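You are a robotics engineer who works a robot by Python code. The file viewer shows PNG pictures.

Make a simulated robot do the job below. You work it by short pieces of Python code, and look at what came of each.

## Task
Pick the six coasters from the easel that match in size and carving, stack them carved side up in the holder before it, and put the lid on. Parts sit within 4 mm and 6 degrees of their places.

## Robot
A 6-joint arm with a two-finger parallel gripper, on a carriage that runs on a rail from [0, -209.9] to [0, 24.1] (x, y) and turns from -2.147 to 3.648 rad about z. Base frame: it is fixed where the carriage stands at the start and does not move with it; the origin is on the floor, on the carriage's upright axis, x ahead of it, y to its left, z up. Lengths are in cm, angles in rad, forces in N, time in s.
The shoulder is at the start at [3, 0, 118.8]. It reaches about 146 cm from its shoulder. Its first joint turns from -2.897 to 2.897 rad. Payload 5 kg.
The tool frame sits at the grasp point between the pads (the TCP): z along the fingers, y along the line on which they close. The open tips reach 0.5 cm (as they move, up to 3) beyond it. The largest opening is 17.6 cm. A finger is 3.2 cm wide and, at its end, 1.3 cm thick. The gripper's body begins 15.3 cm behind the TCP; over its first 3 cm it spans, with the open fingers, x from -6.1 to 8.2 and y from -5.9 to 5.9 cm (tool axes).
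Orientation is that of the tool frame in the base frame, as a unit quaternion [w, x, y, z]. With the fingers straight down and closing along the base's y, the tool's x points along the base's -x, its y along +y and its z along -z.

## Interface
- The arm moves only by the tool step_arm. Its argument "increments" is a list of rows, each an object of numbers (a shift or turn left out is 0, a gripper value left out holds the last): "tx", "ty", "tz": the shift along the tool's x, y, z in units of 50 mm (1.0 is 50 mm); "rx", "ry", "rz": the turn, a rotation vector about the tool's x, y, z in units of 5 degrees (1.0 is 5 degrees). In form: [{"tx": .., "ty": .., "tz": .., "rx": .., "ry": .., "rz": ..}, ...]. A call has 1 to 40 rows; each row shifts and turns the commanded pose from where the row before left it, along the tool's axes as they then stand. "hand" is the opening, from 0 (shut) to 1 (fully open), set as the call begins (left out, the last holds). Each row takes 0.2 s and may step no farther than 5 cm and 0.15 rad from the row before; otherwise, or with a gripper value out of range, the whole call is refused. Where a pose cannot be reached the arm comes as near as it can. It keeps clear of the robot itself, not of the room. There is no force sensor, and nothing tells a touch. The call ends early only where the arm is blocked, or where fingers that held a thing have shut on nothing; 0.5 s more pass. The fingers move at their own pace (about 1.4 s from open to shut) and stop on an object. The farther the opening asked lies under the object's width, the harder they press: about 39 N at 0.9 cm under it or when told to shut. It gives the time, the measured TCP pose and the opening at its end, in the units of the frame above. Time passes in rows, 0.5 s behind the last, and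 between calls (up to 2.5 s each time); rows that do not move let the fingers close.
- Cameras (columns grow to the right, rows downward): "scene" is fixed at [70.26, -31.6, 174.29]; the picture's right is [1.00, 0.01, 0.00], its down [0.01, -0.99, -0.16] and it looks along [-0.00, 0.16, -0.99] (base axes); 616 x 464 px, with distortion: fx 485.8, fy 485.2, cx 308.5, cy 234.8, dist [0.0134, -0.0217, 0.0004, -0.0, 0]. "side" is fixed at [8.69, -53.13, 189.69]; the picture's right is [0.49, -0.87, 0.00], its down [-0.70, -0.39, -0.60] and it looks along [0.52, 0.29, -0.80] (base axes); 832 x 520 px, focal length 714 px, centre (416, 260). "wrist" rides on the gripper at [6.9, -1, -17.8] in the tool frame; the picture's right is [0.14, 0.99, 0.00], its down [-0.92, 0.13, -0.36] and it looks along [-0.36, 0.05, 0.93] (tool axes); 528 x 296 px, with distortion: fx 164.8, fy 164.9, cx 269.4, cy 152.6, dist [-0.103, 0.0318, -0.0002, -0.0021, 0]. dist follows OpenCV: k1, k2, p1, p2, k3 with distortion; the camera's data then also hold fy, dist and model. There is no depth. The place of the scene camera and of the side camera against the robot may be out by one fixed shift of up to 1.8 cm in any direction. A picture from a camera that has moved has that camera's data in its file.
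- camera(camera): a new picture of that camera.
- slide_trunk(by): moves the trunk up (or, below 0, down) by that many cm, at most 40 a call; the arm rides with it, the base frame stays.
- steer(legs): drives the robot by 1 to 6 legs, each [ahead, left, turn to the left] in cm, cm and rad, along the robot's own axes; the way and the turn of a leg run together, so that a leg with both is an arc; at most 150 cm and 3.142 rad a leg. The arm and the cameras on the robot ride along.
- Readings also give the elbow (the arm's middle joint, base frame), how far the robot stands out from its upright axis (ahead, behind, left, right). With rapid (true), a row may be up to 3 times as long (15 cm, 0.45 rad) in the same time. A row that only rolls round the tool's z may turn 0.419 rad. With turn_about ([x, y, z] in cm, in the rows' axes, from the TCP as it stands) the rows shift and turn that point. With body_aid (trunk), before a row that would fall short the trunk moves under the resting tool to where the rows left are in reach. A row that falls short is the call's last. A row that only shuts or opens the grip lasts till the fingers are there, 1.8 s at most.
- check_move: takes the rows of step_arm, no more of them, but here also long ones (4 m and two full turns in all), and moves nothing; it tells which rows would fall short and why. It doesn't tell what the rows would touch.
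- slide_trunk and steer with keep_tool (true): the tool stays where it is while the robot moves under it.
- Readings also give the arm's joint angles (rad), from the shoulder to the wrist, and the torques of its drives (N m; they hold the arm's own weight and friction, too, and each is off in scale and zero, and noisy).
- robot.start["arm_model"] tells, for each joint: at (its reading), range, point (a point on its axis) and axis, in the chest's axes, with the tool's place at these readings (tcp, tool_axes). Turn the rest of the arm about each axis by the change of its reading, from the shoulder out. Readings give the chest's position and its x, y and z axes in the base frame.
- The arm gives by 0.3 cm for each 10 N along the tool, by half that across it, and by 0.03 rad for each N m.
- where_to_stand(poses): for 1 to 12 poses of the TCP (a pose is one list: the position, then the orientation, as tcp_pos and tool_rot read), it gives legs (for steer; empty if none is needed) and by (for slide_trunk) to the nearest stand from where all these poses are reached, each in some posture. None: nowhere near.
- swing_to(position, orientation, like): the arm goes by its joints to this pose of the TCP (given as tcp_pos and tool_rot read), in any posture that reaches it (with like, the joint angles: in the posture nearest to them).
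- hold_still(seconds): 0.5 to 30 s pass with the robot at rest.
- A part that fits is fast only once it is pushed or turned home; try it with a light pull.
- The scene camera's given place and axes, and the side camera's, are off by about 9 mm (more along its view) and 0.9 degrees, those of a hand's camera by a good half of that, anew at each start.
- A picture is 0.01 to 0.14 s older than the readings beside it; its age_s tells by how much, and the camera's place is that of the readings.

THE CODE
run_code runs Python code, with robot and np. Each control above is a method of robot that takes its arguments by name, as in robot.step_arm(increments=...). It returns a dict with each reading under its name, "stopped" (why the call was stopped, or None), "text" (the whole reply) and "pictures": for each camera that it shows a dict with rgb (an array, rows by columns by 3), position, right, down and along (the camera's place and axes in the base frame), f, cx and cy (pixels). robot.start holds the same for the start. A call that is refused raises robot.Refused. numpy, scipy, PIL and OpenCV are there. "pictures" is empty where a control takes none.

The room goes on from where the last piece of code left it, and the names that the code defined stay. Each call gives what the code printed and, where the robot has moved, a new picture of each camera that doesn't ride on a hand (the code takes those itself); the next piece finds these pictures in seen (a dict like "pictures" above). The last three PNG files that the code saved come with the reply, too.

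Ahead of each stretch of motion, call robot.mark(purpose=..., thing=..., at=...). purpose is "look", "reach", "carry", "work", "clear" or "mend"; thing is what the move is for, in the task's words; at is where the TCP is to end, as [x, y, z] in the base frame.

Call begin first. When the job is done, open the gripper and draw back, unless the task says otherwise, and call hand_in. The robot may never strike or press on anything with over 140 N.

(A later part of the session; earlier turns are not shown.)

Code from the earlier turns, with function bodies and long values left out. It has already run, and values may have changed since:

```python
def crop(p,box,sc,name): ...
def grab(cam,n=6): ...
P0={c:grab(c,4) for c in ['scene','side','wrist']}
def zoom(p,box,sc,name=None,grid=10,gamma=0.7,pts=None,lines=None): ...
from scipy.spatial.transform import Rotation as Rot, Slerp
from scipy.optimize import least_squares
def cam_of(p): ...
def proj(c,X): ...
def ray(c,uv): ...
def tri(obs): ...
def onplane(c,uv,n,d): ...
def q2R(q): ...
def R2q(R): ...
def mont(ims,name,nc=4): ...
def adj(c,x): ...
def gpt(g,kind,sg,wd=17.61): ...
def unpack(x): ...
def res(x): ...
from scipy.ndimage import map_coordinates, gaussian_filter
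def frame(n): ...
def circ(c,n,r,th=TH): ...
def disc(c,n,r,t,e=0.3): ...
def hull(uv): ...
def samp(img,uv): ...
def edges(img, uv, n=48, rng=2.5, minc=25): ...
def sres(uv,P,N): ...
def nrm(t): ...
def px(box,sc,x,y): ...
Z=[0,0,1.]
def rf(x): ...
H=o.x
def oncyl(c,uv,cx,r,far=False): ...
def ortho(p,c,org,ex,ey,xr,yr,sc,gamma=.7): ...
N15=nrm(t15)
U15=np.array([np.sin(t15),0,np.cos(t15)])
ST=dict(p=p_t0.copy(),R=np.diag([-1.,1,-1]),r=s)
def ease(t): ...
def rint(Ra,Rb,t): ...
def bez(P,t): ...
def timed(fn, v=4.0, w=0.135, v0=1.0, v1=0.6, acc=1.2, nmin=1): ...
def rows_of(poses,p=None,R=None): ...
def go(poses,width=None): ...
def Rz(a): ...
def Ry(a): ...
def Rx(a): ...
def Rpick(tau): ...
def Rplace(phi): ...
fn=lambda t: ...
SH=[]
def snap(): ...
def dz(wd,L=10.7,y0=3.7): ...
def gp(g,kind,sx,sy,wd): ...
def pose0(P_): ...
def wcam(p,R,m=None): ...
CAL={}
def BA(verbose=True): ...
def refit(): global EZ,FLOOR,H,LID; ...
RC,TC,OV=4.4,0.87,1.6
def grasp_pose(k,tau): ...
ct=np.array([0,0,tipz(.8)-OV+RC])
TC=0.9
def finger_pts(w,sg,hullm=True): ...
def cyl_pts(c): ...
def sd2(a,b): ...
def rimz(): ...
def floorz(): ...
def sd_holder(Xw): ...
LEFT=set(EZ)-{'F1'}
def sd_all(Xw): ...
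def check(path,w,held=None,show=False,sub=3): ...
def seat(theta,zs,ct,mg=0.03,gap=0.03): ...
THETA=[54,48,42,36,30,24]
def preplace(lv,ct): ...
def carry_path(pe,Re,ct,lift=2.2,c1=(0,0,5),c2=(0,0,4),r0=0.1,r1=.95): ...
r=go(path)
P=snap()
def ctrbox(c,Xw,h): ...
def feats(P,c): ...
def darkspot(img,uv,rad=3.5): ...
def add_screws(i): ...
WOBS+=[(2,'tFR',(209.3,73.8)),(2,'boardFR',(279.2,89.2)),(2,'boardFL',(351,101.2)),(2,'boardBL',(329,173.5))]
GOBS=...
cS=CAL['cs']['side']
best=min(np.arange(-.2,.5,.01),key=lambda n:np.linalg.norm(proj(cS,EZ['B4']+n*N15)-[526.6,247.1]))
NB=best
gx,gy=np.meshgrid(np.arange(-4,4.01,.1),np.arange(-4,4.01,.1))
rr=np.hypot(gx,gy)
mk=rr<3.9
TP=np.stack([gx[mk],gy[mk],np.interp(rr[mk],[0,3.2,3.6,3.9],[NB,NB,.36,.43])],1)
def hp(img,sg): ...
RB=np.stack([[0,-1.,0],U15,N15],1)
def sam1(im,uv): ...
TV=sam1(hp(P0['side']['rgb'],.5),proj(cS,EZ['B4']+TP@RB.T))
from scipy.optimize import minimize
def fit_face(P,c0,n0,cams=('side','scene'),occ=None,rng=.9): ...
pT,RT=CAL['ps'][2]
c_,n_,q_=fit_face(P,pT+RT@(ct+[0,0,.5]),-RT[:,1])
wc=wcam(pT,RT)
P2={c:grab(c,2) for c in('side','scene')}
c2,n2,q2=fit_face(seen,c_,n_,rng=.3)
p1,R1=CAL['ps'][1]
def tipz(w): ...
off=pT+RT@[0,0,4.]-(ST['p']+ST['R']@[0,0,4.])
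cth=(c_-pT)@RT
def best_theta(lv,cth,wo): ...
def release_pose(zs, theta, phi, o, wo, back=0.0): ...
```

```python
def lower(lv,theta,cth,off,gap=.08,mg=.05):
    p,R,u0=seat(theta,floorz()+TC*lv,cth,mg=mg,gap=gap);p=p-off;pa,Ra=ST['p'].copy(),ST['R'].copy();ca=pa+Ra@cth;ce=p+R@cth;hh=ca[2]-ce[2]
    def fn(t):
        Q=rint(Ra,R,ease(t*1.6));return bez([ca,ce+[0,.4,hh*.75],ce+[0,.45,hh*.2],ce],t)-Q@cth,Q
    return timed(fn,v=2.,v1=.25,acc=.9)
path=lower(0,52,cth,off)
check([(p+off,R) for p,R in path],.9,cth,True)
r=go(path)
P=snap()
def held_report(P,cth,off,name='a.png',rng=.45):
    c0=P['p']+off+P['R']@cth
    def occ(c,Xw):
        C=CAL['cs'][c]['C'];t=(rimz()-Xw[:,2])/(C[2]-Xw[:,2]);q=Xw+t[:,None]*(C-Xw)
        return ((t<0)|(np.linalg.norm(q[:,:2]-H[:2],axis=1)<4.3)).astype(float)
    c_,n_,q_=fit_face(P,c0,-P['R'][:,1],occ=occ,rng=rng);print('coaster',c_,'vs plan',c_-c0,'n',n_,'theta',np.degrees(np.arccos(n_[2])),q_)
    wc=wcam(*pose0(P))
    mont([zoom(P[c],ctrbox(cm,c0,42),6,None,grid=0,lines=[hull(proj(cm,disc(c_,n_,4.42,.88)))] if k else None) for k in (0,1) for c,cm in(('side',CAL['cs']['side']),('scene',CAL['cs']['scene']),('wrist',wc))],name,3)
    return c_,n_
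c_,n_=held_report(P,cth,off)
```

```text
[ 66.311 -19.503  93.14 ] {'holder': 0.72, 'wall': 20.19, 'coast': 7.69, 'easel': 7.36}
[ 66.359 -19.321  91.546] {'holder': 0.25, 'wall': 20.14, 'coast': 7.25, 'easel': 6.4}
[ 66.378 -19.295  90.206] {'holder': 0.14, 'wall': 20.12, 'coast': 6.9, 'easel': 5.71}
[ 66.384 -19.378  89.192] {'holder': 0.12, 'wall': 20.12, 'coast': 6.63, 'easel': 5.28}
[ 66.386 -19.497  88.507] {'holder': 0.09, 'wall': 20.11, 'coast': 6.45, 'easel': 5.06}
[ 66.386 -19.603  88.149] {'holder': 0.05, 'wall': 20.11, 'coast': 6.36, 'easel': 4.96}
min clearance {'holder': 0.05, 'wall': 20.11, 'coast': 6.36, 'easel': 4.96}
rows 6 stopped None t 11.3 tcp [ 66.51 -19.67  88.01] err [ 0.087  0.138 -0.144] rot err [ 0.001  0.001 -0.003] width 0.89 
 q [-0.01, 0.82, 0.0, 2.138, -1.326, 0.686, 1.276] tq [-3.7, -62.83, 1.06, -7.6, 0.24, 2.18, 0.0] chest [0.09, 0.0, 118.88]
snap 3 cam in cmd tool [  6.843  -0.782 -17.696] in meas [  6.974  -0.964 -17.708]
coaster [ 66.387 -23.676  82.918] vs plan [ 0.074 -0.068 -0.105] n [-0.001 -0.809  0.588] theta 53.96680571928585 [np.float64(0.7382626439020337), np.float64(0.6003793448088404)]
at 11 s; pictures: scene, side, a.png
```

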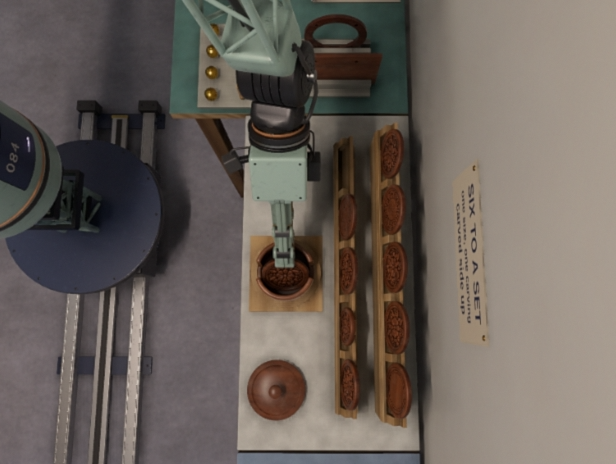

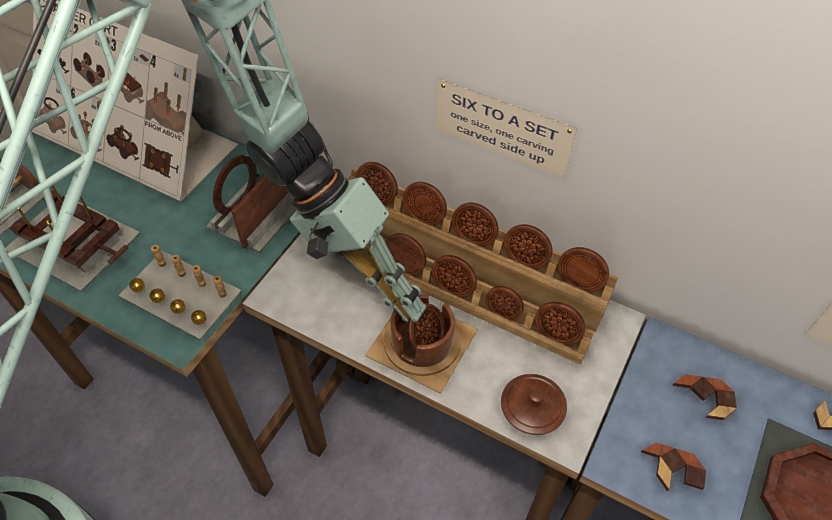

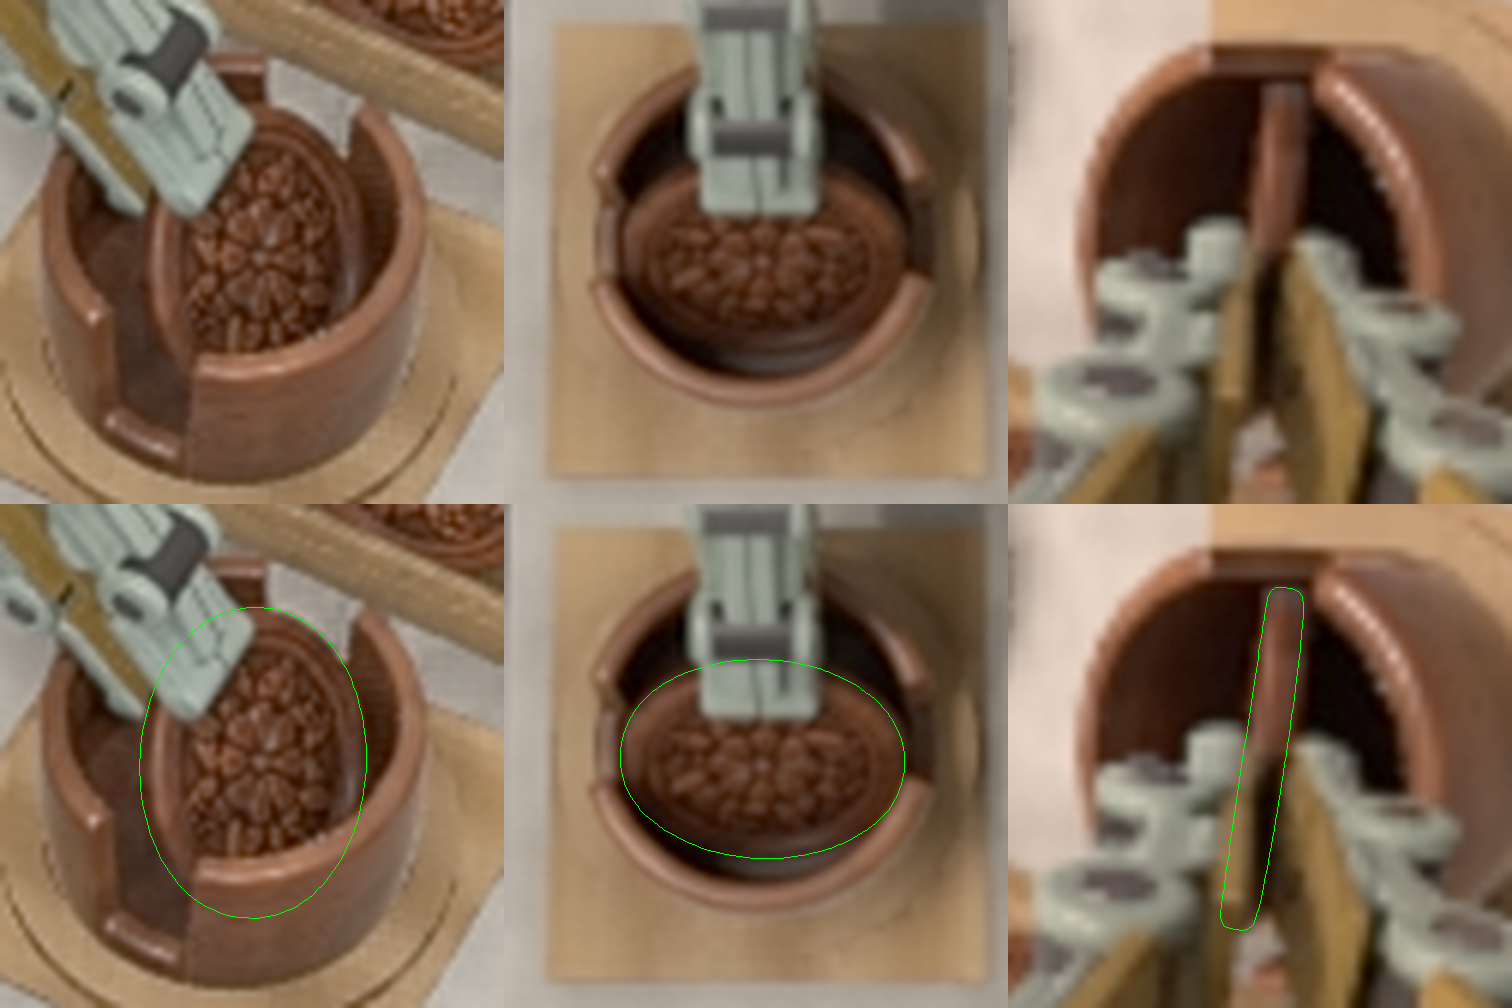

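```python
def release_path(lv,theta,cth,off,wo,thf,phif,out=2.2):
    zs=floorz()+TC*lv;pa,Ra=ST['p'].copy(),ST['R'].copy();o0=tipz(wo)-(cth[2]-RC);o1=min(o0,.6)
    Ea=pa+Ra@[0,wo/2,tipz(wo)-o0];pf,Rf,_=release_pose(zs,thf,phif,o1,wo,back=.03);pf=pf-off;pf[0]=pa[0];Ef=pf+Rf@[0,wo/2,tipz(wo)-o1]
    t45=np.clip((42-theta)/(phif-theta),0,.8)
    def fn(t):
        if t>.7: return pf-Rf[:,2]*out*(t-.7)/.3,Rf
        t/=.7;R=Rplace(theta+(phif-theta)*t);s_=np.clip((t-t45)/(1-t45),0,1);o=o0+(o1-o0)*s_
        return Ea+(Ef-Ea)*s_-R@[0,wo/2,tipz(wo)-o],R
    return [(pa,Ra)]+timed(fn,v=1.3,w=.09,v0=.4,v1=1.0,acc=.5)
path=release_path(0,52,cth,off,1.6,48,62)
check([(p+off,R) for p,R in path],1.6,None,True)
robot.mark(purpose='clear',thing='first coaster in the holder',at=list(map(float,path[-1][0])))
r=go(path,1.6)
P=snap()
def stack_view(P,lv,name='a.png'):
    c0=np.r_[H[:2],floorz()+TC*(lv+.5)];wc=wcam(*pose0(P))
    mont([zoom(P[c],ctrbox(cm,c0+[0,0,1],42),6,None,grid=0,gamma=.55,lines=[proj(cm,circ(c0+[0,0,.45],Z,4.3))] if k else None) for k in (0,1) for c,cm in(('side',CAL['cs']['side']),('scene',CAL['cs']['scene']),('wrist',wc))],name,3)
stack_view(P,0)
```

```text
[ 66.386 -19.603  88.149] {'holder': 0.14, 'wall': 20.09, 'coast': 9.54, 'easel': 8.32}
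[ 66.386 -19.675  88.146] {'holder': 0.14, 'wall': 20.11, 'coast': 9.56, 'easel': 8.34}
[ 66.386 -19.805  88.136] {'holder': 0.13, 'wall': 20.11, 'coast': 9.56, 'easel': 8.34}
[ 66.386 -19.916  88.202] {'holder': 0.17, 'wall': 20.11, 'coast': 9.57, 'easel': 8.35}
[ 66.386 -19.386  89.199] {'holder': 0.31, 'wall': 20.11, 'coast': 9.67, 'easel': 8.54}
[ 66.386 -18.928  90.06 ] {'holder': 0.86, 'wall': 20.11, 'coast': 9.92, 'easel': 9.05}
min clearance {'holder': 0.13, 'wall': 20.09, 'coast': 9.54, 'easel': 8.32}
rows 6 stopped None t 13.4 tcp [ 66.46 -19.1   90.22] err [0.037 0.033 0.156] rot err [-0.     0.001 -0.002] width 1.54 
 q [0.054, 0.738, 0.0, 2.14, -1.154, 0.541, 1.033] tq [-3.8, -60.63, 1.1, -8.29, 0.69, 1.6, -0.12] chest [0.09, -0.01, 118.88]
snap 4 cam in cmd tool [  6.763  -0.863 -17.691] in meas [  6.841  -0.835 -17.521]
at 13 s; pictures: scene, side, a.png
```

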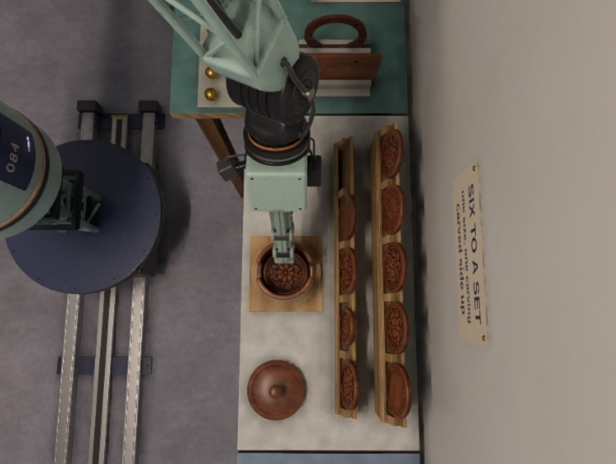

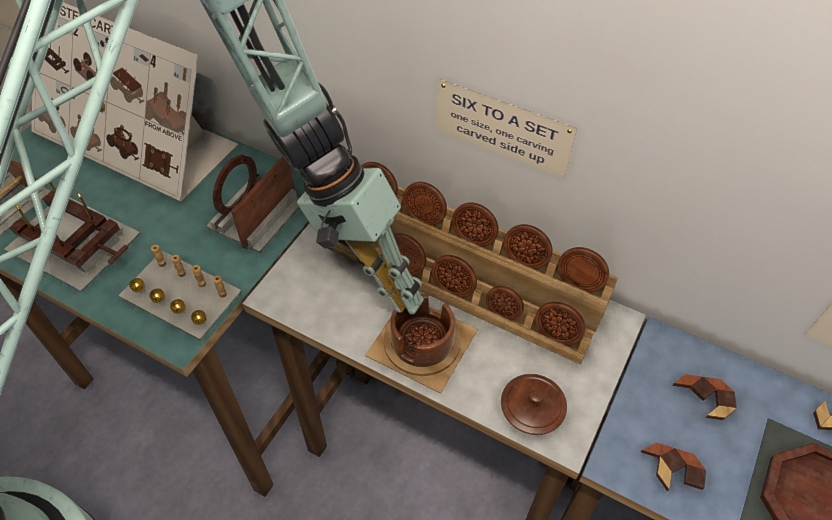

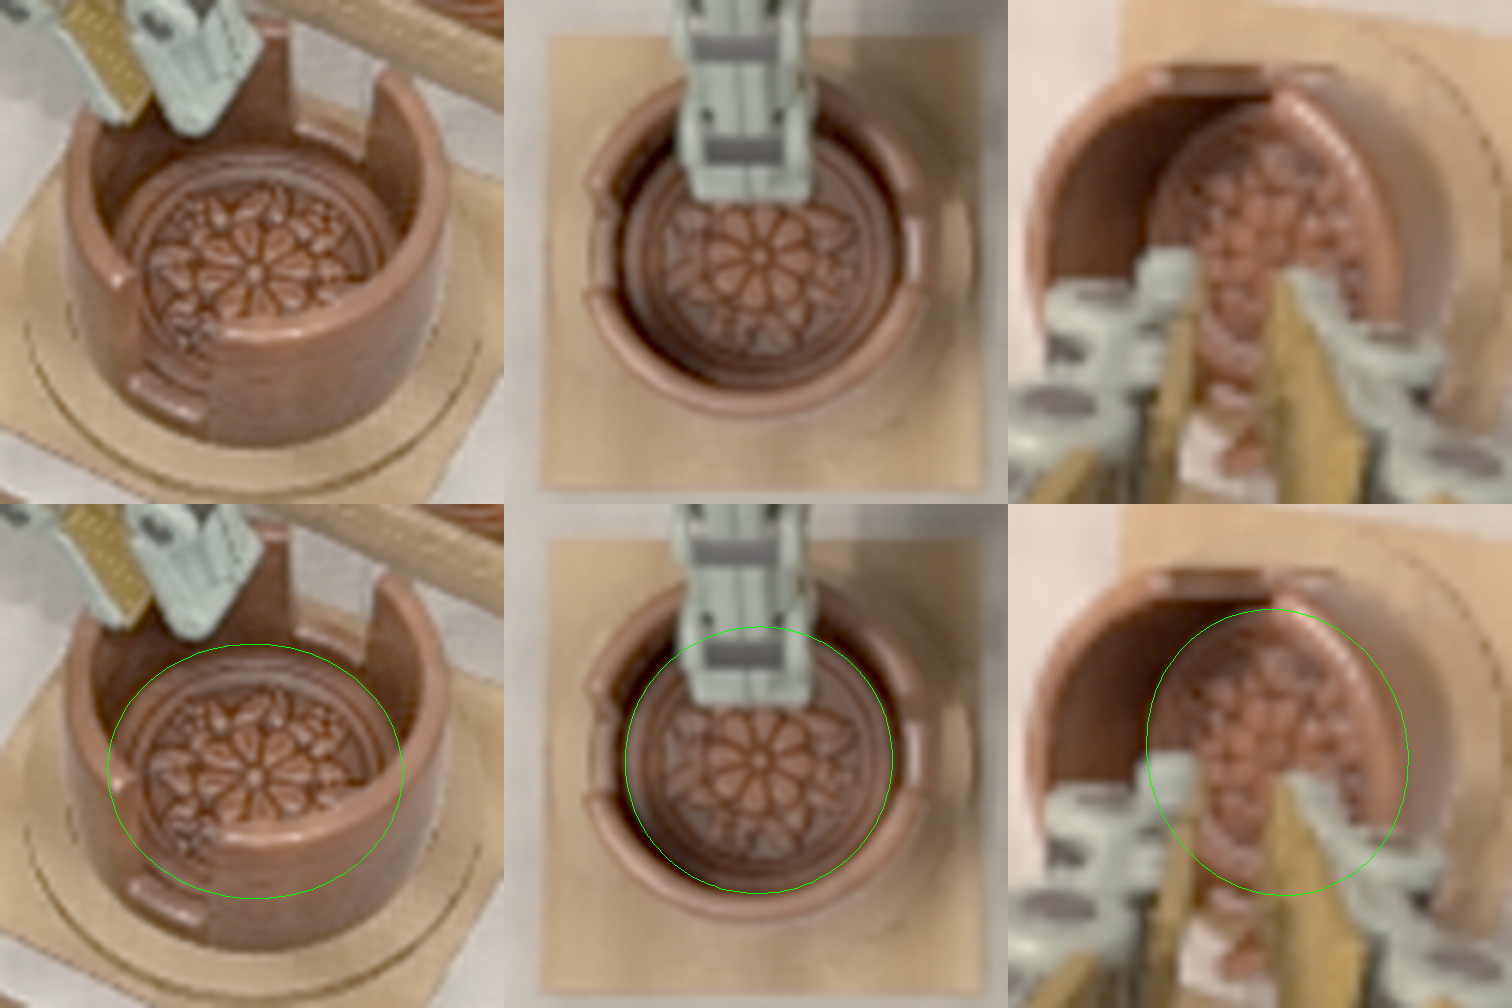

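```python
def occH(c,Xw):
    C=CAL['cs'][c]['C'];t=(rimz()-Xw[:,2])/(C[2]-Xw[:,2]);q=Xw+t[:,None]*(C-Xw)
    return ((t<0)|(np.linalg.norm(q[:,:2]-H[:2],axis=1)<4.3)).astype(float)
def stack_fit(P,lv):
    c0=np.r_[H[:2],floorz()+TC*(lv+.5)];c_,n_,q_=fit_face(P,c0,Z,occ=occH,rng=.15)
    print('level',lv,'centre',c_,'vs ideal',c_-c0,'tilt',np.degrees(np.arccos(n_[2])).round(1),np.round(q_,2));return c_
stack_fit(P,0)
for k in EZ:
    if k in('F1','F3','F5','B1','B3','B4'):
        c_,n_,q_=fit_face(P0 if k!='B1' else P2,EZ[k],N15,rng=.15);print(k,c_,c_-EZ[k],np.degrees(np.arcsin(n_[2])).round(1),np.round(q_,2))
o_=EZ['F1']
ims=[ortho(P['scene'],CAL['cs']['scene'],o_,[0,-1,0],U15,(-6,6),(-9,4),45,.5),ortho(SH[2]['side'],CAL['cs']['side'],o_,[0,-1,0],U15,(-6,6),(-9,4),45,.5),ortho(SH[2]['wrist'],wcam(*CAL['ps'][2]),o_,[0,-1,0],U15,(-6,6),(-9,4),45,.5)]
mont(ims,'a.png')
for cm in (CAL['cs']['scene'],CAL['cs']['side'],wcam(*CAL['ps'][2])): d=cm['C']-o_;print(d@N15,d@U15)
zoom(P['wrist'],(0,0,528,296),3,'b.png',grid=0,gamma=.6)
zoom(SH[2]['wrist'],(330,170,460,260),10,'c.png',gamma=.45)
```

```text
level 0 centre [ 66.277 -22.897  79.439] vs ideal [-0.035  0.071 -0.211] tilt 1.5 [0.72 0.67]
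B1 [85.569 -2.612 90.35 ] [-0.047 -0.096  0.157] 14.2 [0.59 0.43]
B3 [ 85.492 -22.977  90.354] [-0.118 -0.056  0.16 ] 14.3 [0.81 0.54]
B4 [ 85.49  -33.136  90.338] [-0.117 -0.012  0.144] 14.5 [0.99 0.69]
F1 [77.952 -2.601 83.778] [-0.147 -0.084  0.154] 14.3 [0.82 0.31]
F3 [ 78.039 -23.009  83.882] [-0.053 -0.089  0.257] 13.4 [0.73 0.42]
F5 [ 77.952 -43.361  83.779] [-0.134 -0.036  0.154] 13.8 [0.8  0.37]
30.18080959103882 85.28147743943101
93.89999693075046 82.96398344914371
24.87583142442357 20.592473780226538
at 13 s; pictures: a.png, b.png, c.png
```

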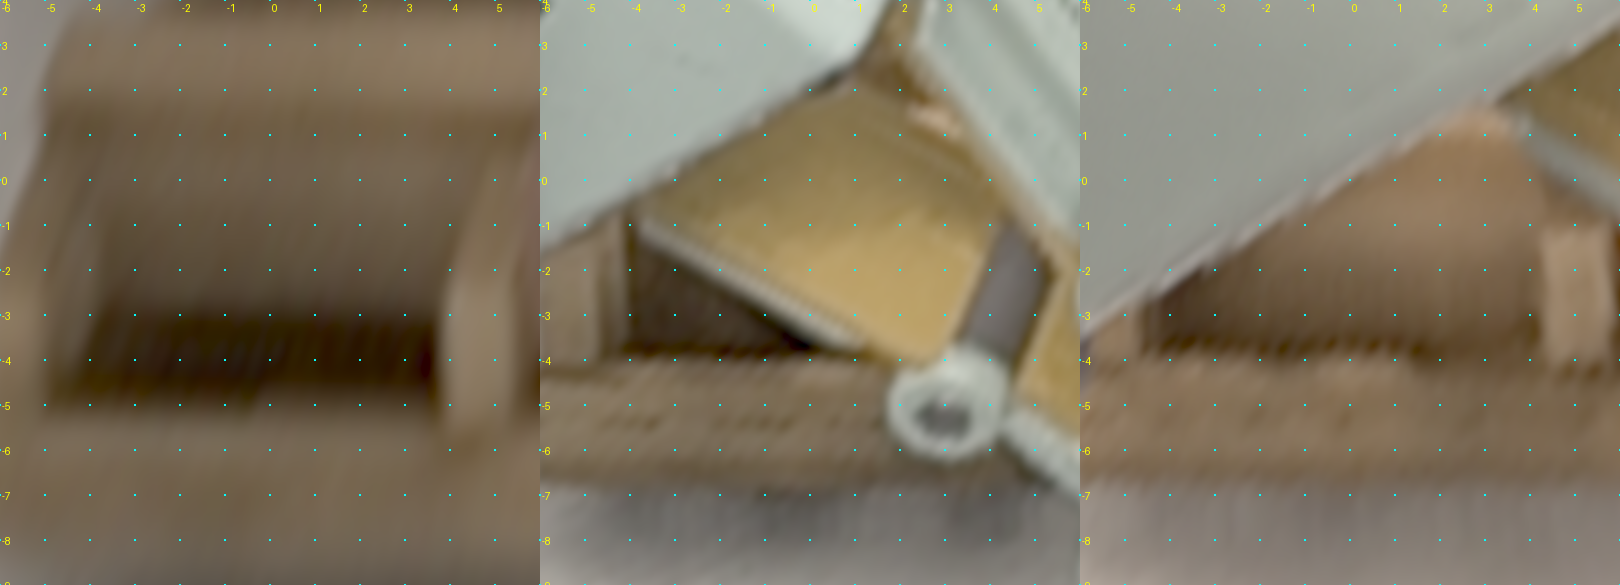

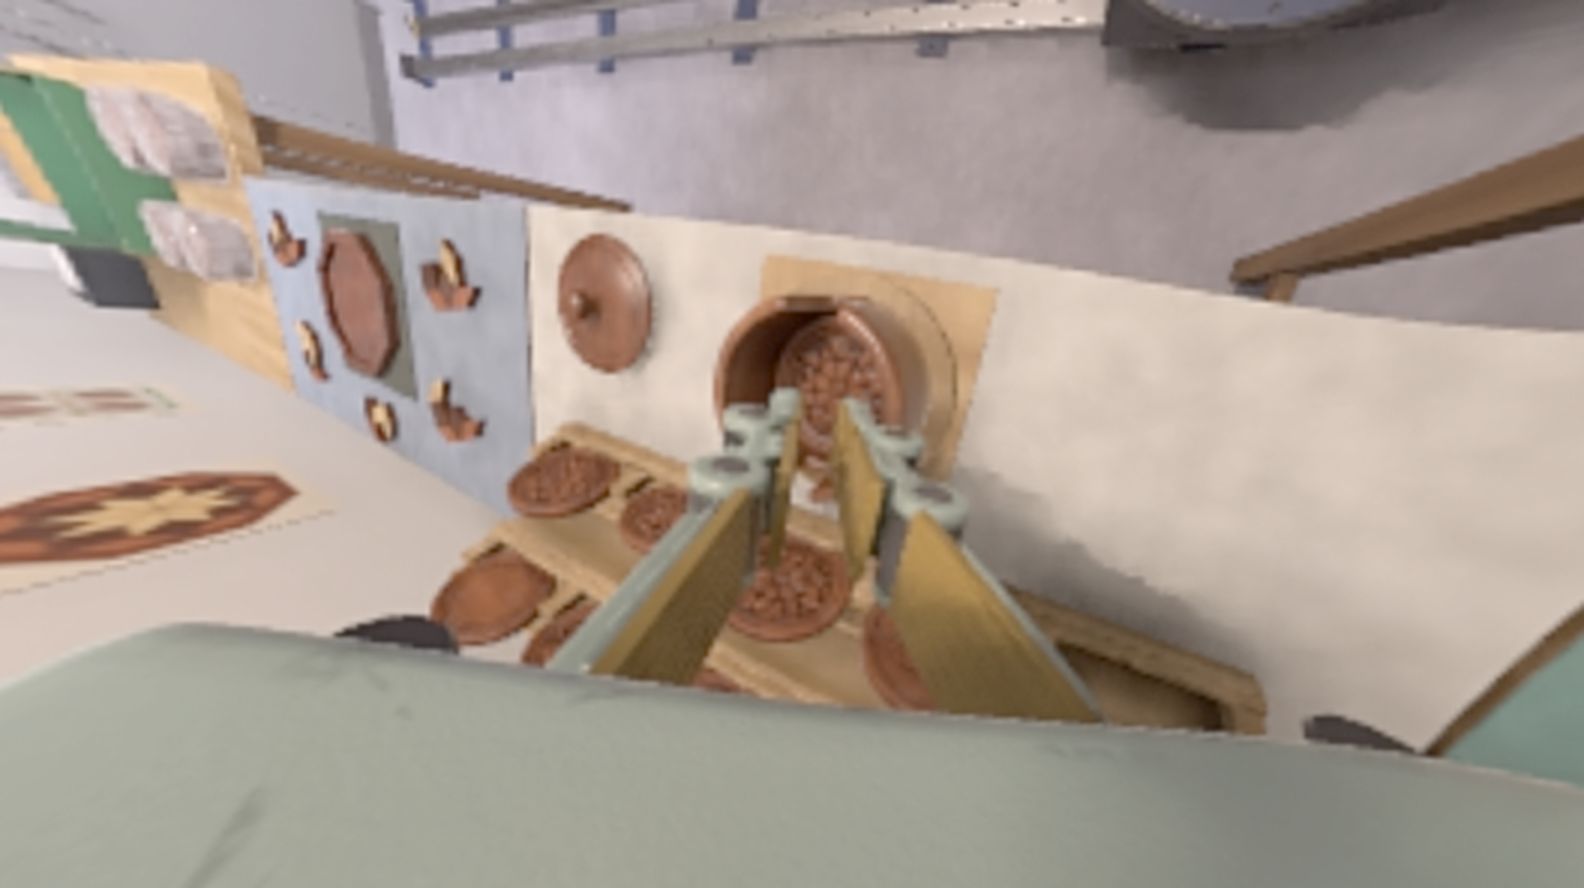

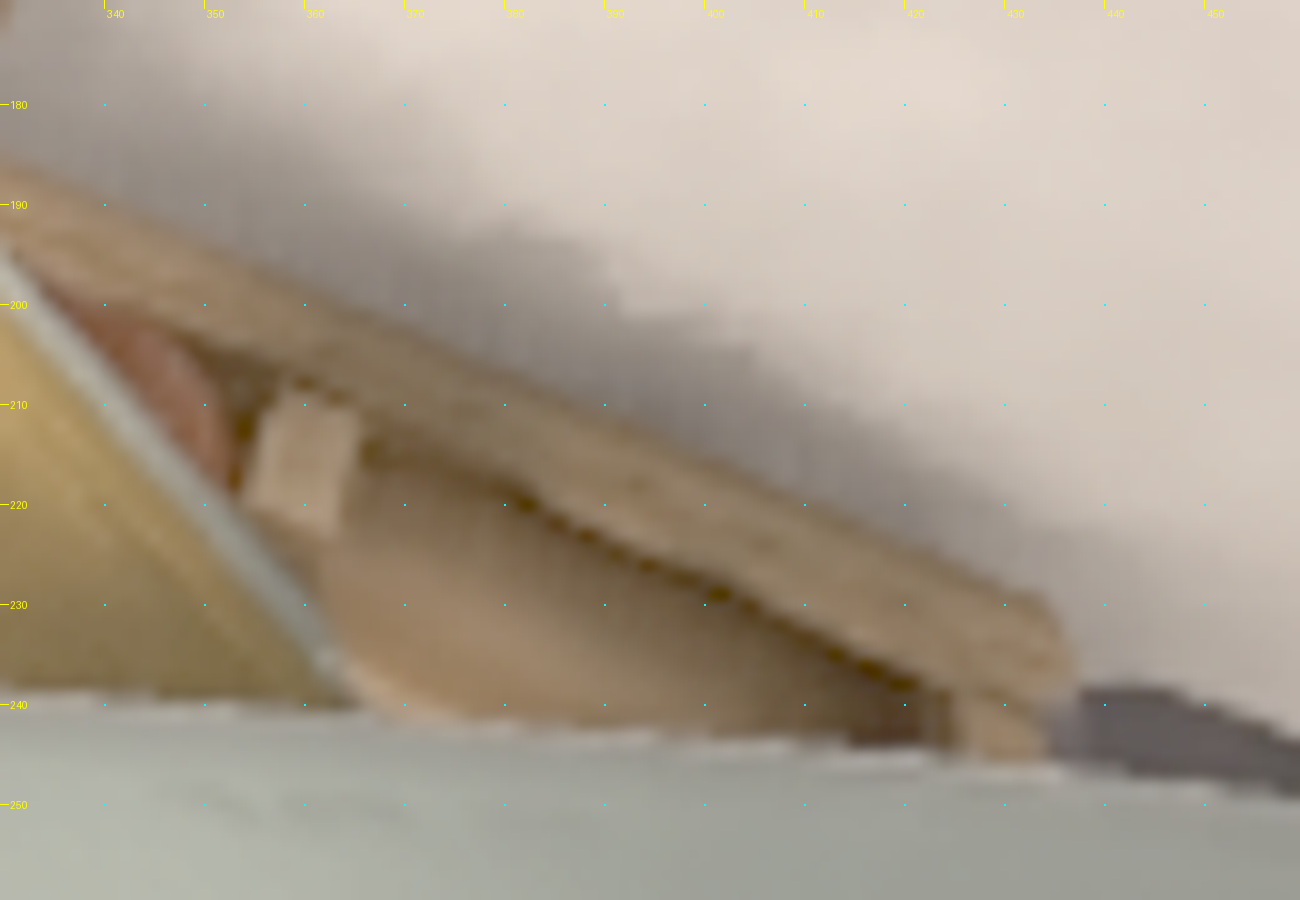

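```python
FLOOR[0]=79.1
EZ={k:v+np.array([-.11,-.06,.13]) for k,v in EZ.items()}
OV=1.9
def reach_path(k,tau,stop=3.2,c1=4.,c2=4.):
    pg,Rg=grasp_pose(k,tau);pa,Ra=ST['p'].copy(),ST['R'].copy();tp=np.array([0,0,2.85]);a=pa+Ra@tp;e=pg+Rg@tp-Rg[:,2]*stop
    def fn(t):
        x=np.clip(t/.95,0,1);R=rint(Ra,Rg,x);return bez([a,a-Ra[:,2]*c1,e-Rg[:,2]*c2+[-2,0,0],e],t)-R@tp,R
    return timed(fn)
path=reach_path('F3',12,c1=3,c2=3)
check(path,3.0,None,True)
robot.mark(purpose='reach',thing='second matching coaster (front row, middle)',at=list(map(float,grasp_pose('F3',12)[0])))
```

```text
[ 66.501 -19.038  90.312] {'holder': 1.15, 'wall': 19.56, 'coast': 9.73, 'easel': 8.98}
[ 66.767 -18.945  90.732] {'holder': 1.45, 'wall': 18.58, 'coast': 9.47, 'easel': 8.98}
[ 67.383 -18.949  91.291] {'holder': 1.92, 'wall': 17.1, 'coast': 8.87, 'easel': 8.78}
[ 68.297 -19.101  91.84 ] {'holder': 2.49, 'wall': 14.93, 'coast': 7.95, 'easel': 8.16}
[ 69.422 -19.378  92.334] {'holder': 3.05, 'wall': 12.62, 'coast': 6.93, 'easel': 7.53}
[ 70.7   -19.754  92.758] {'holder': 3.62, 'wall': 10.4, 'coast': 5.74, 'easel': 7.02}
[ 72.072 -20.202  93.102] {'holder': 4.24, 'wall': 8.35, 'coast': 4.51, 'easel': 6.64}
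[ 73.482 -20.694  93.351] {'holder': 4.92, 'wall': 6.3, 'coast': 3.32, 'easel': 6.12}
[ 74.87  -21.204  93.494] {'holder': 5.6, 'wall': 4.45, 'coast': 2.36, 'easel': 5.83}
[ 76.18  -21.705  93.517] {'holder': 6.06, 'wall': 2.98, 'coast': 1.91, 'easel': 4.89}
[ 77.284 -22.14   93.42 ] {'holder': 6.32, 'wall': 1.98, 'coast': 1.9, 'easel': 3.98}
[ 78.093 -22.466  93.239] {'holder': 6.45, 'wall': 1.33, 'coast': 1.95, 'easel': 3.31}
[ 78.647 -22.695  93.018] {'holder': 6.57, 'wall': 0.93, 'coast': 1.87, 'easel': 2.82}
[ 79.    -22.844  92.799] {'holder': 6.65, 'wall': 0.78, 'coast': 1.75, 'easel': 2.46}
[ 79.207 -22.933  92.615] {'holder': 6.65, 'wall': 0.77, 'coast': 1.64, 'easel': 2.23}
[ 79.53  -22.981  92.162] {'holder': 6.52, 'wall': 0.5, 'coast': 1.39, 'easel': 1.68}
min clearance {'holder': 1.15, 'wall': 0.5, 'coast': 1.39, 'easel': 1.68}
at 13 s; pictures: none, as the robot has not moved
```

```python
path=reach_path('F3',11,c1=3,c2=3)
check(path,3.0)
r=go(path,3.0)
P=snap()
wc=wcam(*pose0(P))
mont([zoom(P['wrist'],(235,20,330,190),7,None,gamma=.55),zoom(P['wrist'],(235,20,330,190),7,None,grid=0,gamma=.55,lines=[hull(proj(wc,disc(EZ[k],N15,4.4,.9))) for k in ('F3','F2','B3')])],'a.png')
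stack_fit(P,0)
```

```text
min clearance {'holder': 1.15, 'wall': 1.32, 'coast': 1.35, 'easel': 1.86}
rows 16 stopped None t 17.1 tcp [ 79.26 -22.92  92.24] err [-0.049  0.061  0.027] rot err [0.    0.006 0.001] width 2.97 
 q [0.271, 0.857, 0.0, 1.581, -0.068, 0.895, 1.346] tq [-4.21, -72.72, 1.18, -16.04, 0.5, 0.83, 0.05] chest [0.07, 0.01, 118.88]
snap 5 cam in cmd tool [  7.021  -0.87  -17.635] in meas [  6.959  -0.919 -17.613]
level 0 centre [ 66.269 -22.905  79.431] vs ideal [-0.043  0.063 -0.019] tilt 0.8 [0.72 0.65]
at 17 s; pictures: scene, side, a.png
```

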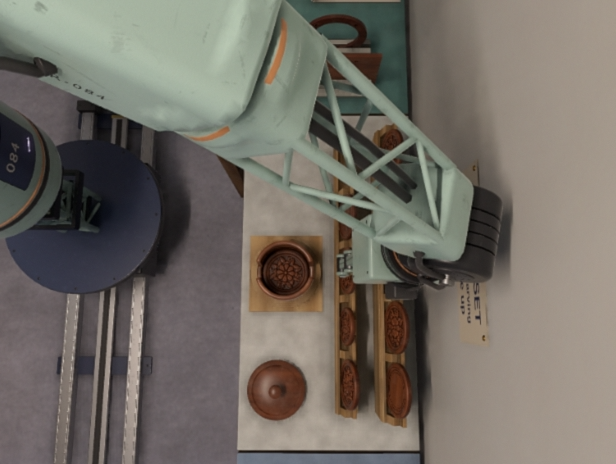

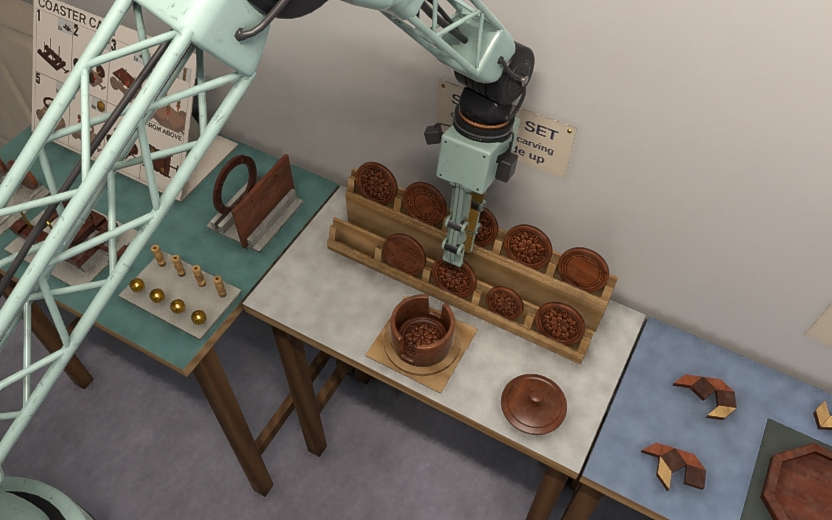

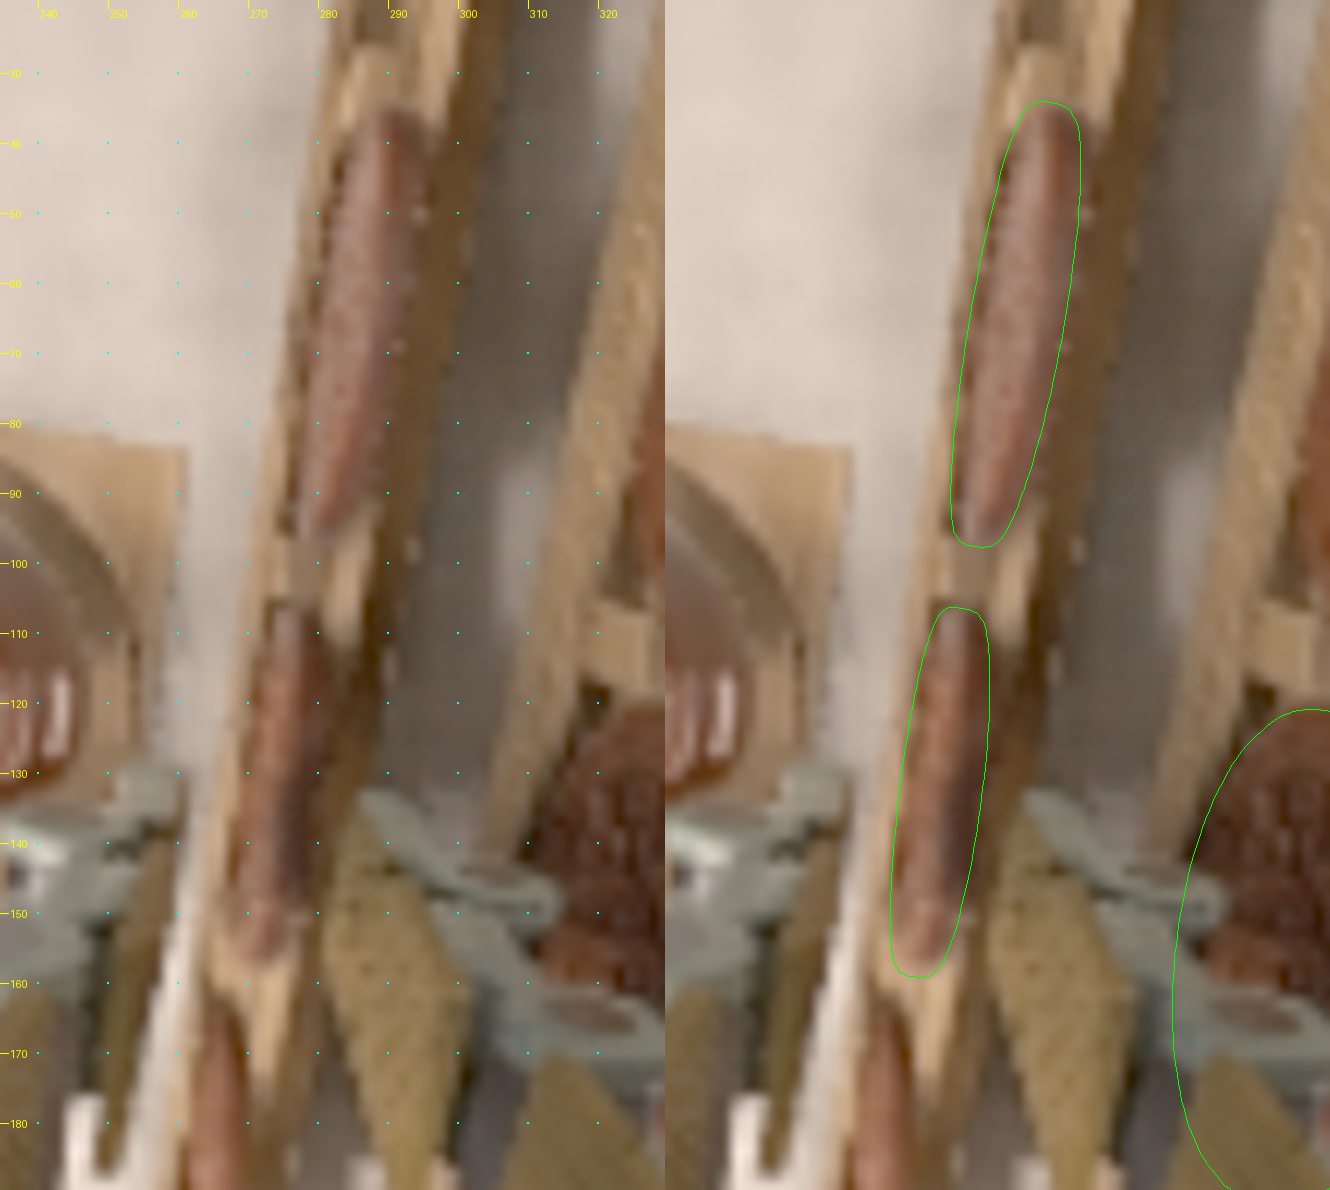

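```python
EZ={k:v+np.array([.04,0,0]) for k,v in EZ.items()}
def descend_grip(k,tau,w=0.0):
    pg,Rg=grasp_pose(k,tau);pa,Ra=ST['p'].copy(),ST['R'].copy()
    go(timed(lambda t:(pa+(pg-pa)*t,rint(Ra,Rg,t)),v0=.8,v1=.4,acc=.8))
    return go([(pg,Rg)],w)
descend_grip('F3',12);LEFT.discard('F3')
ct=np.array([0,0,tipz(.9)-OV+RC])
def hold_side(P,ct):
    # the held coaster's centre in the tool frame, from the side picture and the plane of the pads
    p,R=pose0(P);c_,n_,q_=fit_face(P,p+R@ct,-R[:,1],cams=('side',));C=CAL['cs']['side']
    q=onplane(C,proj(C,c_),R[:,1],R[:,1]@p);print('hold',(q-p)@R,'plan',ct,np.round(q_,2),'n in tool',n_@R);return (q-p)@R
Pa=snap();hold_side(Pa,ct)
robot.mark(purpose='carry',thing='second coaster, into the holder',at=list(map(float,seat(THETA[1],floorz()+TC,ct)[0])))
pa,Ra=ST['p'].copy(),ST['R'].copy()
go([(pa+U15*d,Ra) for d in (.25,.7,1.5)])
Pb=snap();hold_side(Pb,ct)
mont([zoom(Q['wrist'],(240,100,310,180),7,gamma=.5) for Q in(Pa,Pb)]+[zoom(Q['side'],(420,230,490,305),7) for Q in(Pa,Pb)],'a.png',2)
```

```text
rows 4 stopped None t 18.2 tcp [ 78.91 -23.11  88.83] err [ 0.005 -0.129 -0.202] rot err [0.003 0.    0.001] width 2.97 
 q [0.272, 0.895, 0.0, 1.583, -0.072, 0.867, 1.349] tq [-3.58, -76.2, 1.03, -16.97, 0.67, 0.99, 0.04] chest [0.09, -0.01, 118.88]
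rows 1 stopped None t 18.9 tcp [ 78.89 -23.1   88.85] err [-0.015 -0.119 -0.182] rot err [0.003 0.    0.001] width 0.9 
 q [0.272, 0.895, 0.0, 1.583, -0.072, 0.867, 1.349] tq [-4.1, -74.4, 2.13, -16.69, 0.48, 0.81, 0.2] chest [0.08, 0.0, 118.88]
snap 6 cam in cmd tool [  6.801  -0.823 -17.653] in meas [  6.969  -0.837 -17.815]
hold [ 0.007 -0.     5.186] plan [0.    0.    5.328] [0.71] n in tool [-0.009 -0.999  0.038]
rows 3 stopped None t 19.9 tcp [ 79.38 -23.07  90.45] err [ 0.087 -0.089 -0.031] rot err [ 0.    -0.003  0.001] width 0.9 
 q [0.271, 0.881, 0.0, 1.573, -0.072, 0.89, 1.347] tq [-3.35, -73.21, 1.02, -16.71, 0.52, 0.83, -0.02] chest [0.08, 0.0, 118.88]
snap 7 cam in cmd tool [  6.881  -0.843 -17.66 ] in meas [  6.969  -0.878 -17.675]
hold [0.138 0.    5.43 ] plan [0.    0.    5.328] [0.71] n in tool [-0.01  -1.     0.006]
at 20 s; pictures: scene, side, a.png
```

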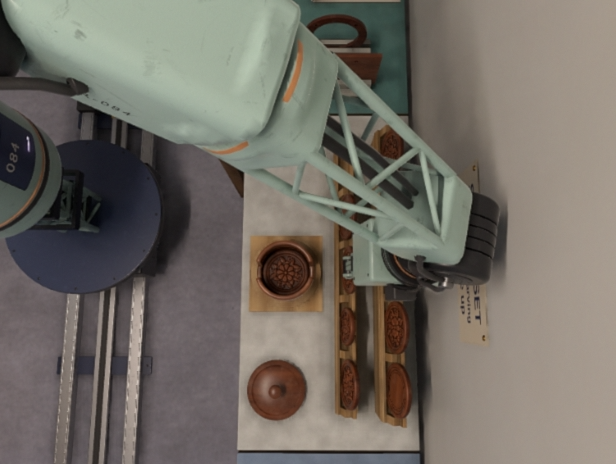

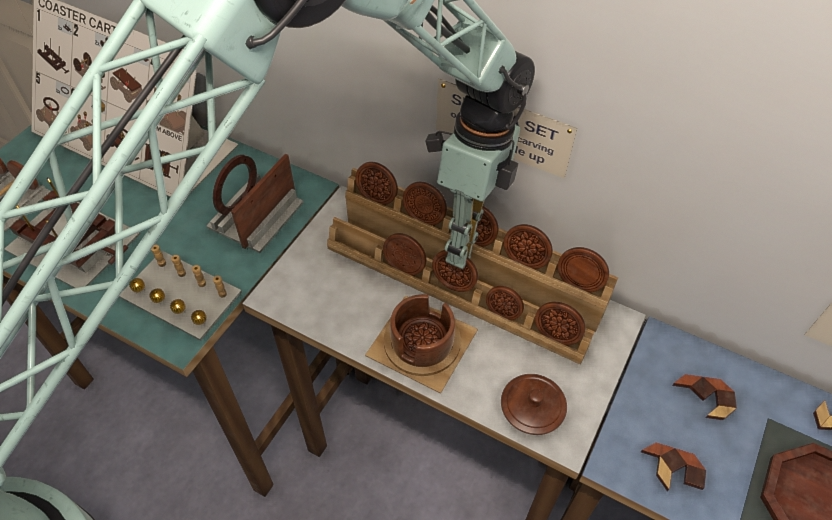

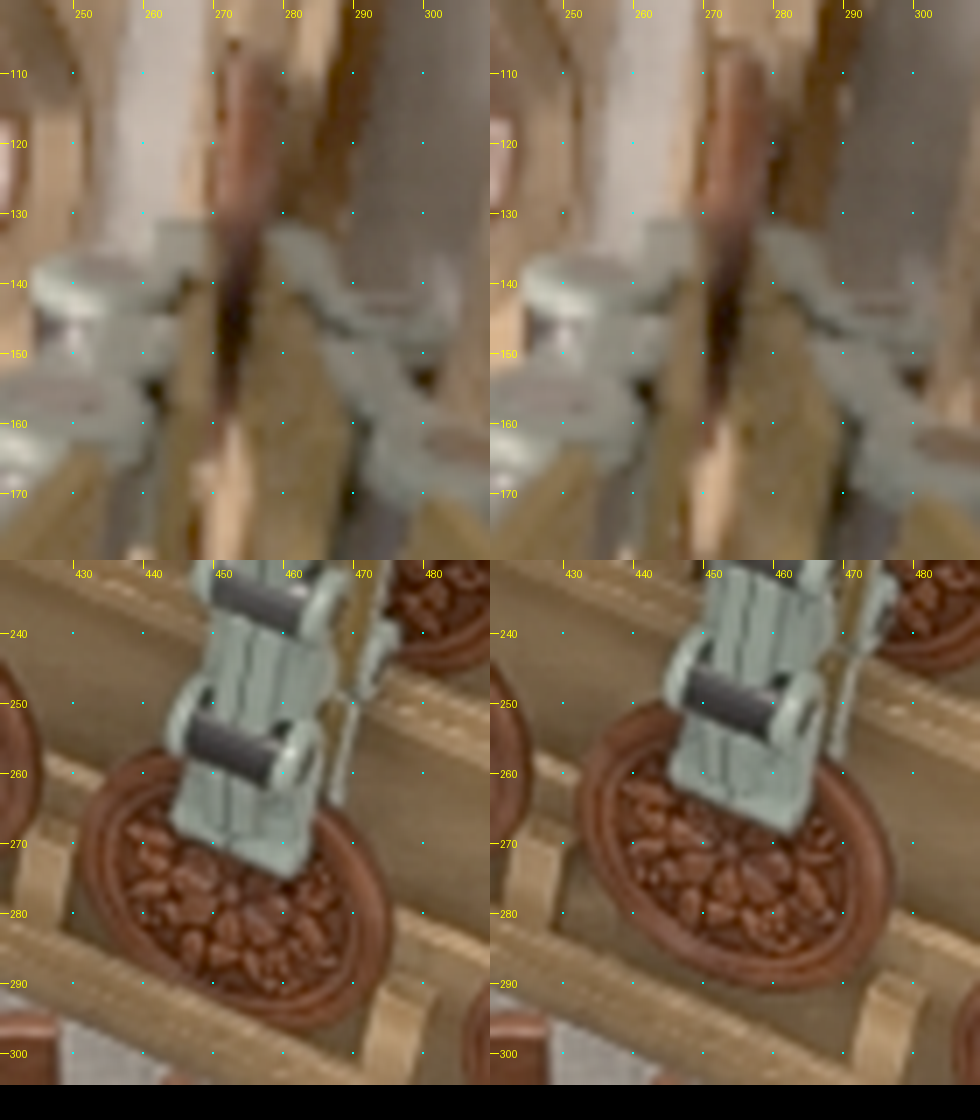

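```python
def carry_path(pe,Re,ct,c1=(-1.5,0,4.5),c2=(0,1.5,2.5),r0=0.14,r1=.97,pre=None):
    pa,Ra=(ST['p'].copy(),ST['R'].copy()) if pre is None else pre[-1];ca=pa+Ra@ct;ce=pe+Re@ct
    tau=np.degrees(np.arcsin(-Ra[0,2]));R1=Rpick(0)
    def fn(t):
        a=np.clip((t-r0)/(r1-r0),0,1);R=Ry(tau*(1-np.clip(t/.7,0,1)))@rint(R1,Re,.5*a+.5*ease(a));return bez([ca,ca+c1,ce+c2,ce],t)-R@ct,R
    return (pre or [])+timed(fn)
OFF=np.array([0.,.15,0])
pe,Re=preplace(1,ct)
path=carry_path(pe-OFF,Re,ct)
check(path,.9,ct,True)
```

```text
[ 78.485 -22.954  91.739] {'holder': 4.53, 'wall': 1.33, 'coast': 1.56, 'easel': 0.28}
[ 77.363 -22.761  92.866] {'holder': 3.47, 'wall': 2.99, 'coast': 1.87, 'easel': 1.14}
[ 76.362 -22.435  93.616] {'holder': 2.24, 'wall': 4.1, 'coast': 2.66, 'easel': 2.13}
[ 75.401 -22.081  94.153] {'holder': 0.96, 'wall': 4.71, 'coast': 3.42, 'easel': 3.04}
[ 74.476 -21.723  94.541] {'holder': 0.2, 'wall': 5.22, 'coast': 4.14, 'easel': 3.89}
[ 73.561 -21.366  94.822] {'holder': 0.22, 'wall': 5.86, 'coast': 4.83, 'easel': 4.67}
[ 72.645 -21.015  95.015] {'holder': 0.44, 'wall': 6.8, 'coast': 5.5, 'easel': 5.37}
[ 71.721 -20.679  95.132] {'holder': 0.79, 'wall': 8.07, 'coast': 6.14, 'easel': 6.03}
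[ 70.787 -20.364  95.175] {'holder': 1.21, 'wall': 9.5, 'coast': 6.76, 'easel': 6.63}
[ 69.844 -20.08   95.145] {'holder': 1.59, 'wall': 11.13, 'coast': 7.35, 'easel': 7.19}
[ 68.937 -19.841  95.033] {'holder': 1.91, 'wall': 13.04, 'coast': 7.92, 'easel': 7.7}
[ 68.154 -19.672  94.848] {'holder': 2.16, 'wall': 14.94, 'coast': 8.43, 'easel': 8.14}
[ 67.508 -19.579  94.618] {'holder': 2.3, 'wall': 16.54, 'coast': 8.85, 'easel': 8.48}
[ 67.003 -19.552  94.358] {'holder': 2.32, 'wall': 17.71, 'coast': 9.14, 'easel': 8.7}
[ 66.643 -19.578  94.085] {'holder': 2.21, 'wall': 18.71, 'coast': 9.3, 'easel': 8.69}
[ 66.419 -19.64   93.822] {'holder': 2.05, 'wall': 19.49, 'coast': 9.33, 'easel': 8.59}
[ 66.312 -19.813  93.467] {'holder': 1.71, 'wall': 20.0, 'coast': 9.19, 'easel': 8.37}
min clearance {'holder': 0.2, 'wall': 1.33, 'coast': 1.56, 'easel': 0.28}
at 20 s; pictures: none, as the robot has not moved
```

```python
path=carry_path(pe-OFF,Re,ct,c1=(-.7,0,6.8),c2=(1,.5,2.8))
check(path,.9,ct)
r=go(path)
def true_pose(P):
    # tool pose from the readings and the gripper's screws in the two fixed cameras
    p0,R0=pose0(P);ob=[]
    for c in('scene','side'):
        for kind,sx,sy,uv in feats(P,c):
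            if kind[0]=='s':
                q=darkspot(P[c]['rgb'],uv,2.5)
                if q is not None and np.linalg.norm(q-uv)<2.6: ob.append((c,gp(CAL['g'],kind,sx,sy,P['w']),q))
    f=lambda x:np.r_[np.concatenate([(proj(CAL['cs'][c],p0+x[:3]+Rot.from_rotvec(x[3:]).as_matrix()@R0@g_)-q)/.2 for c,g_,q in ob]+[np.zeros(0)]),x[:3]/.06,x[3:]/.002]
    o=least_squares(f,np.zeros(6),loss='soft_l1');print('screws',len(ob),'corr',o.x,'rms',np.std(o.fun).round(2))
    return p0+o.x[:3],Rot.from_rotvec(o.x[3:]).as_matrix()@R0
def measure_hold(P,ct):
    pT,RT=true_pose(P);c_,n_=held_report(P,ct+[0,0,.2],OFF,rng=.9)
    cth=(c_-pT)@RT;print('hold',cth,'plan',ct,'n in tool',n_@RT);cth[1]*=.5
    off=pT+RT@[0,0,4.]-(P['p']+P['R']@[0,0,4.]);print('off',off);return cth,off
P=snap();cth,off=measure_hold(P,ct);th=best_theta(1,cth,1.7)
```

```text
min clearance {'holder': 1.42, 'wall': 1.14, 'coast': 1.59, 'easel': 0.2}
rows 17 stopped None t 23.5 tcp [ 66.33 -19.57  93.46] err [ 0.018  0.243 -0.007] rot err [-0.002  0.    -0.004] width 0.9 
 q [-0.044, 0.759, 0.0, 2.143, -1.267, 0.777, 1.223] tq [-3.98, -62.77, 0.4, -8.81, 0.34, 2.41, -0.05] chest [0.09, -0.01, 118.88]
snap 8 cam in cmd tool [  6.772  -0.652 -17.825] in meas [  6.846  -0.886 -17.644]
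screws 8 corr [ 0.009  0.136 -0.038 -0.002  0.001 -0.001] rms 0.7
coaster [ 66.138 -23.121  89.32 ] vs plan [-0.174  0.241 -0.038] n [-0.002 -0.752  0.659] theta 48.7412963921261 [np.float64(0.7500526389865815), np.float64(0.6183189851449742)]
hold [0.183 0.041 5.452] plan [0.    0.    5.328] n in tool [-0.001 -1.     0.015]
off [ 0.015  0.311 -0.07 ]
theta 50.5 u0 3.1315131066976876
at 24 s; pictures: scene, side, a.png
```

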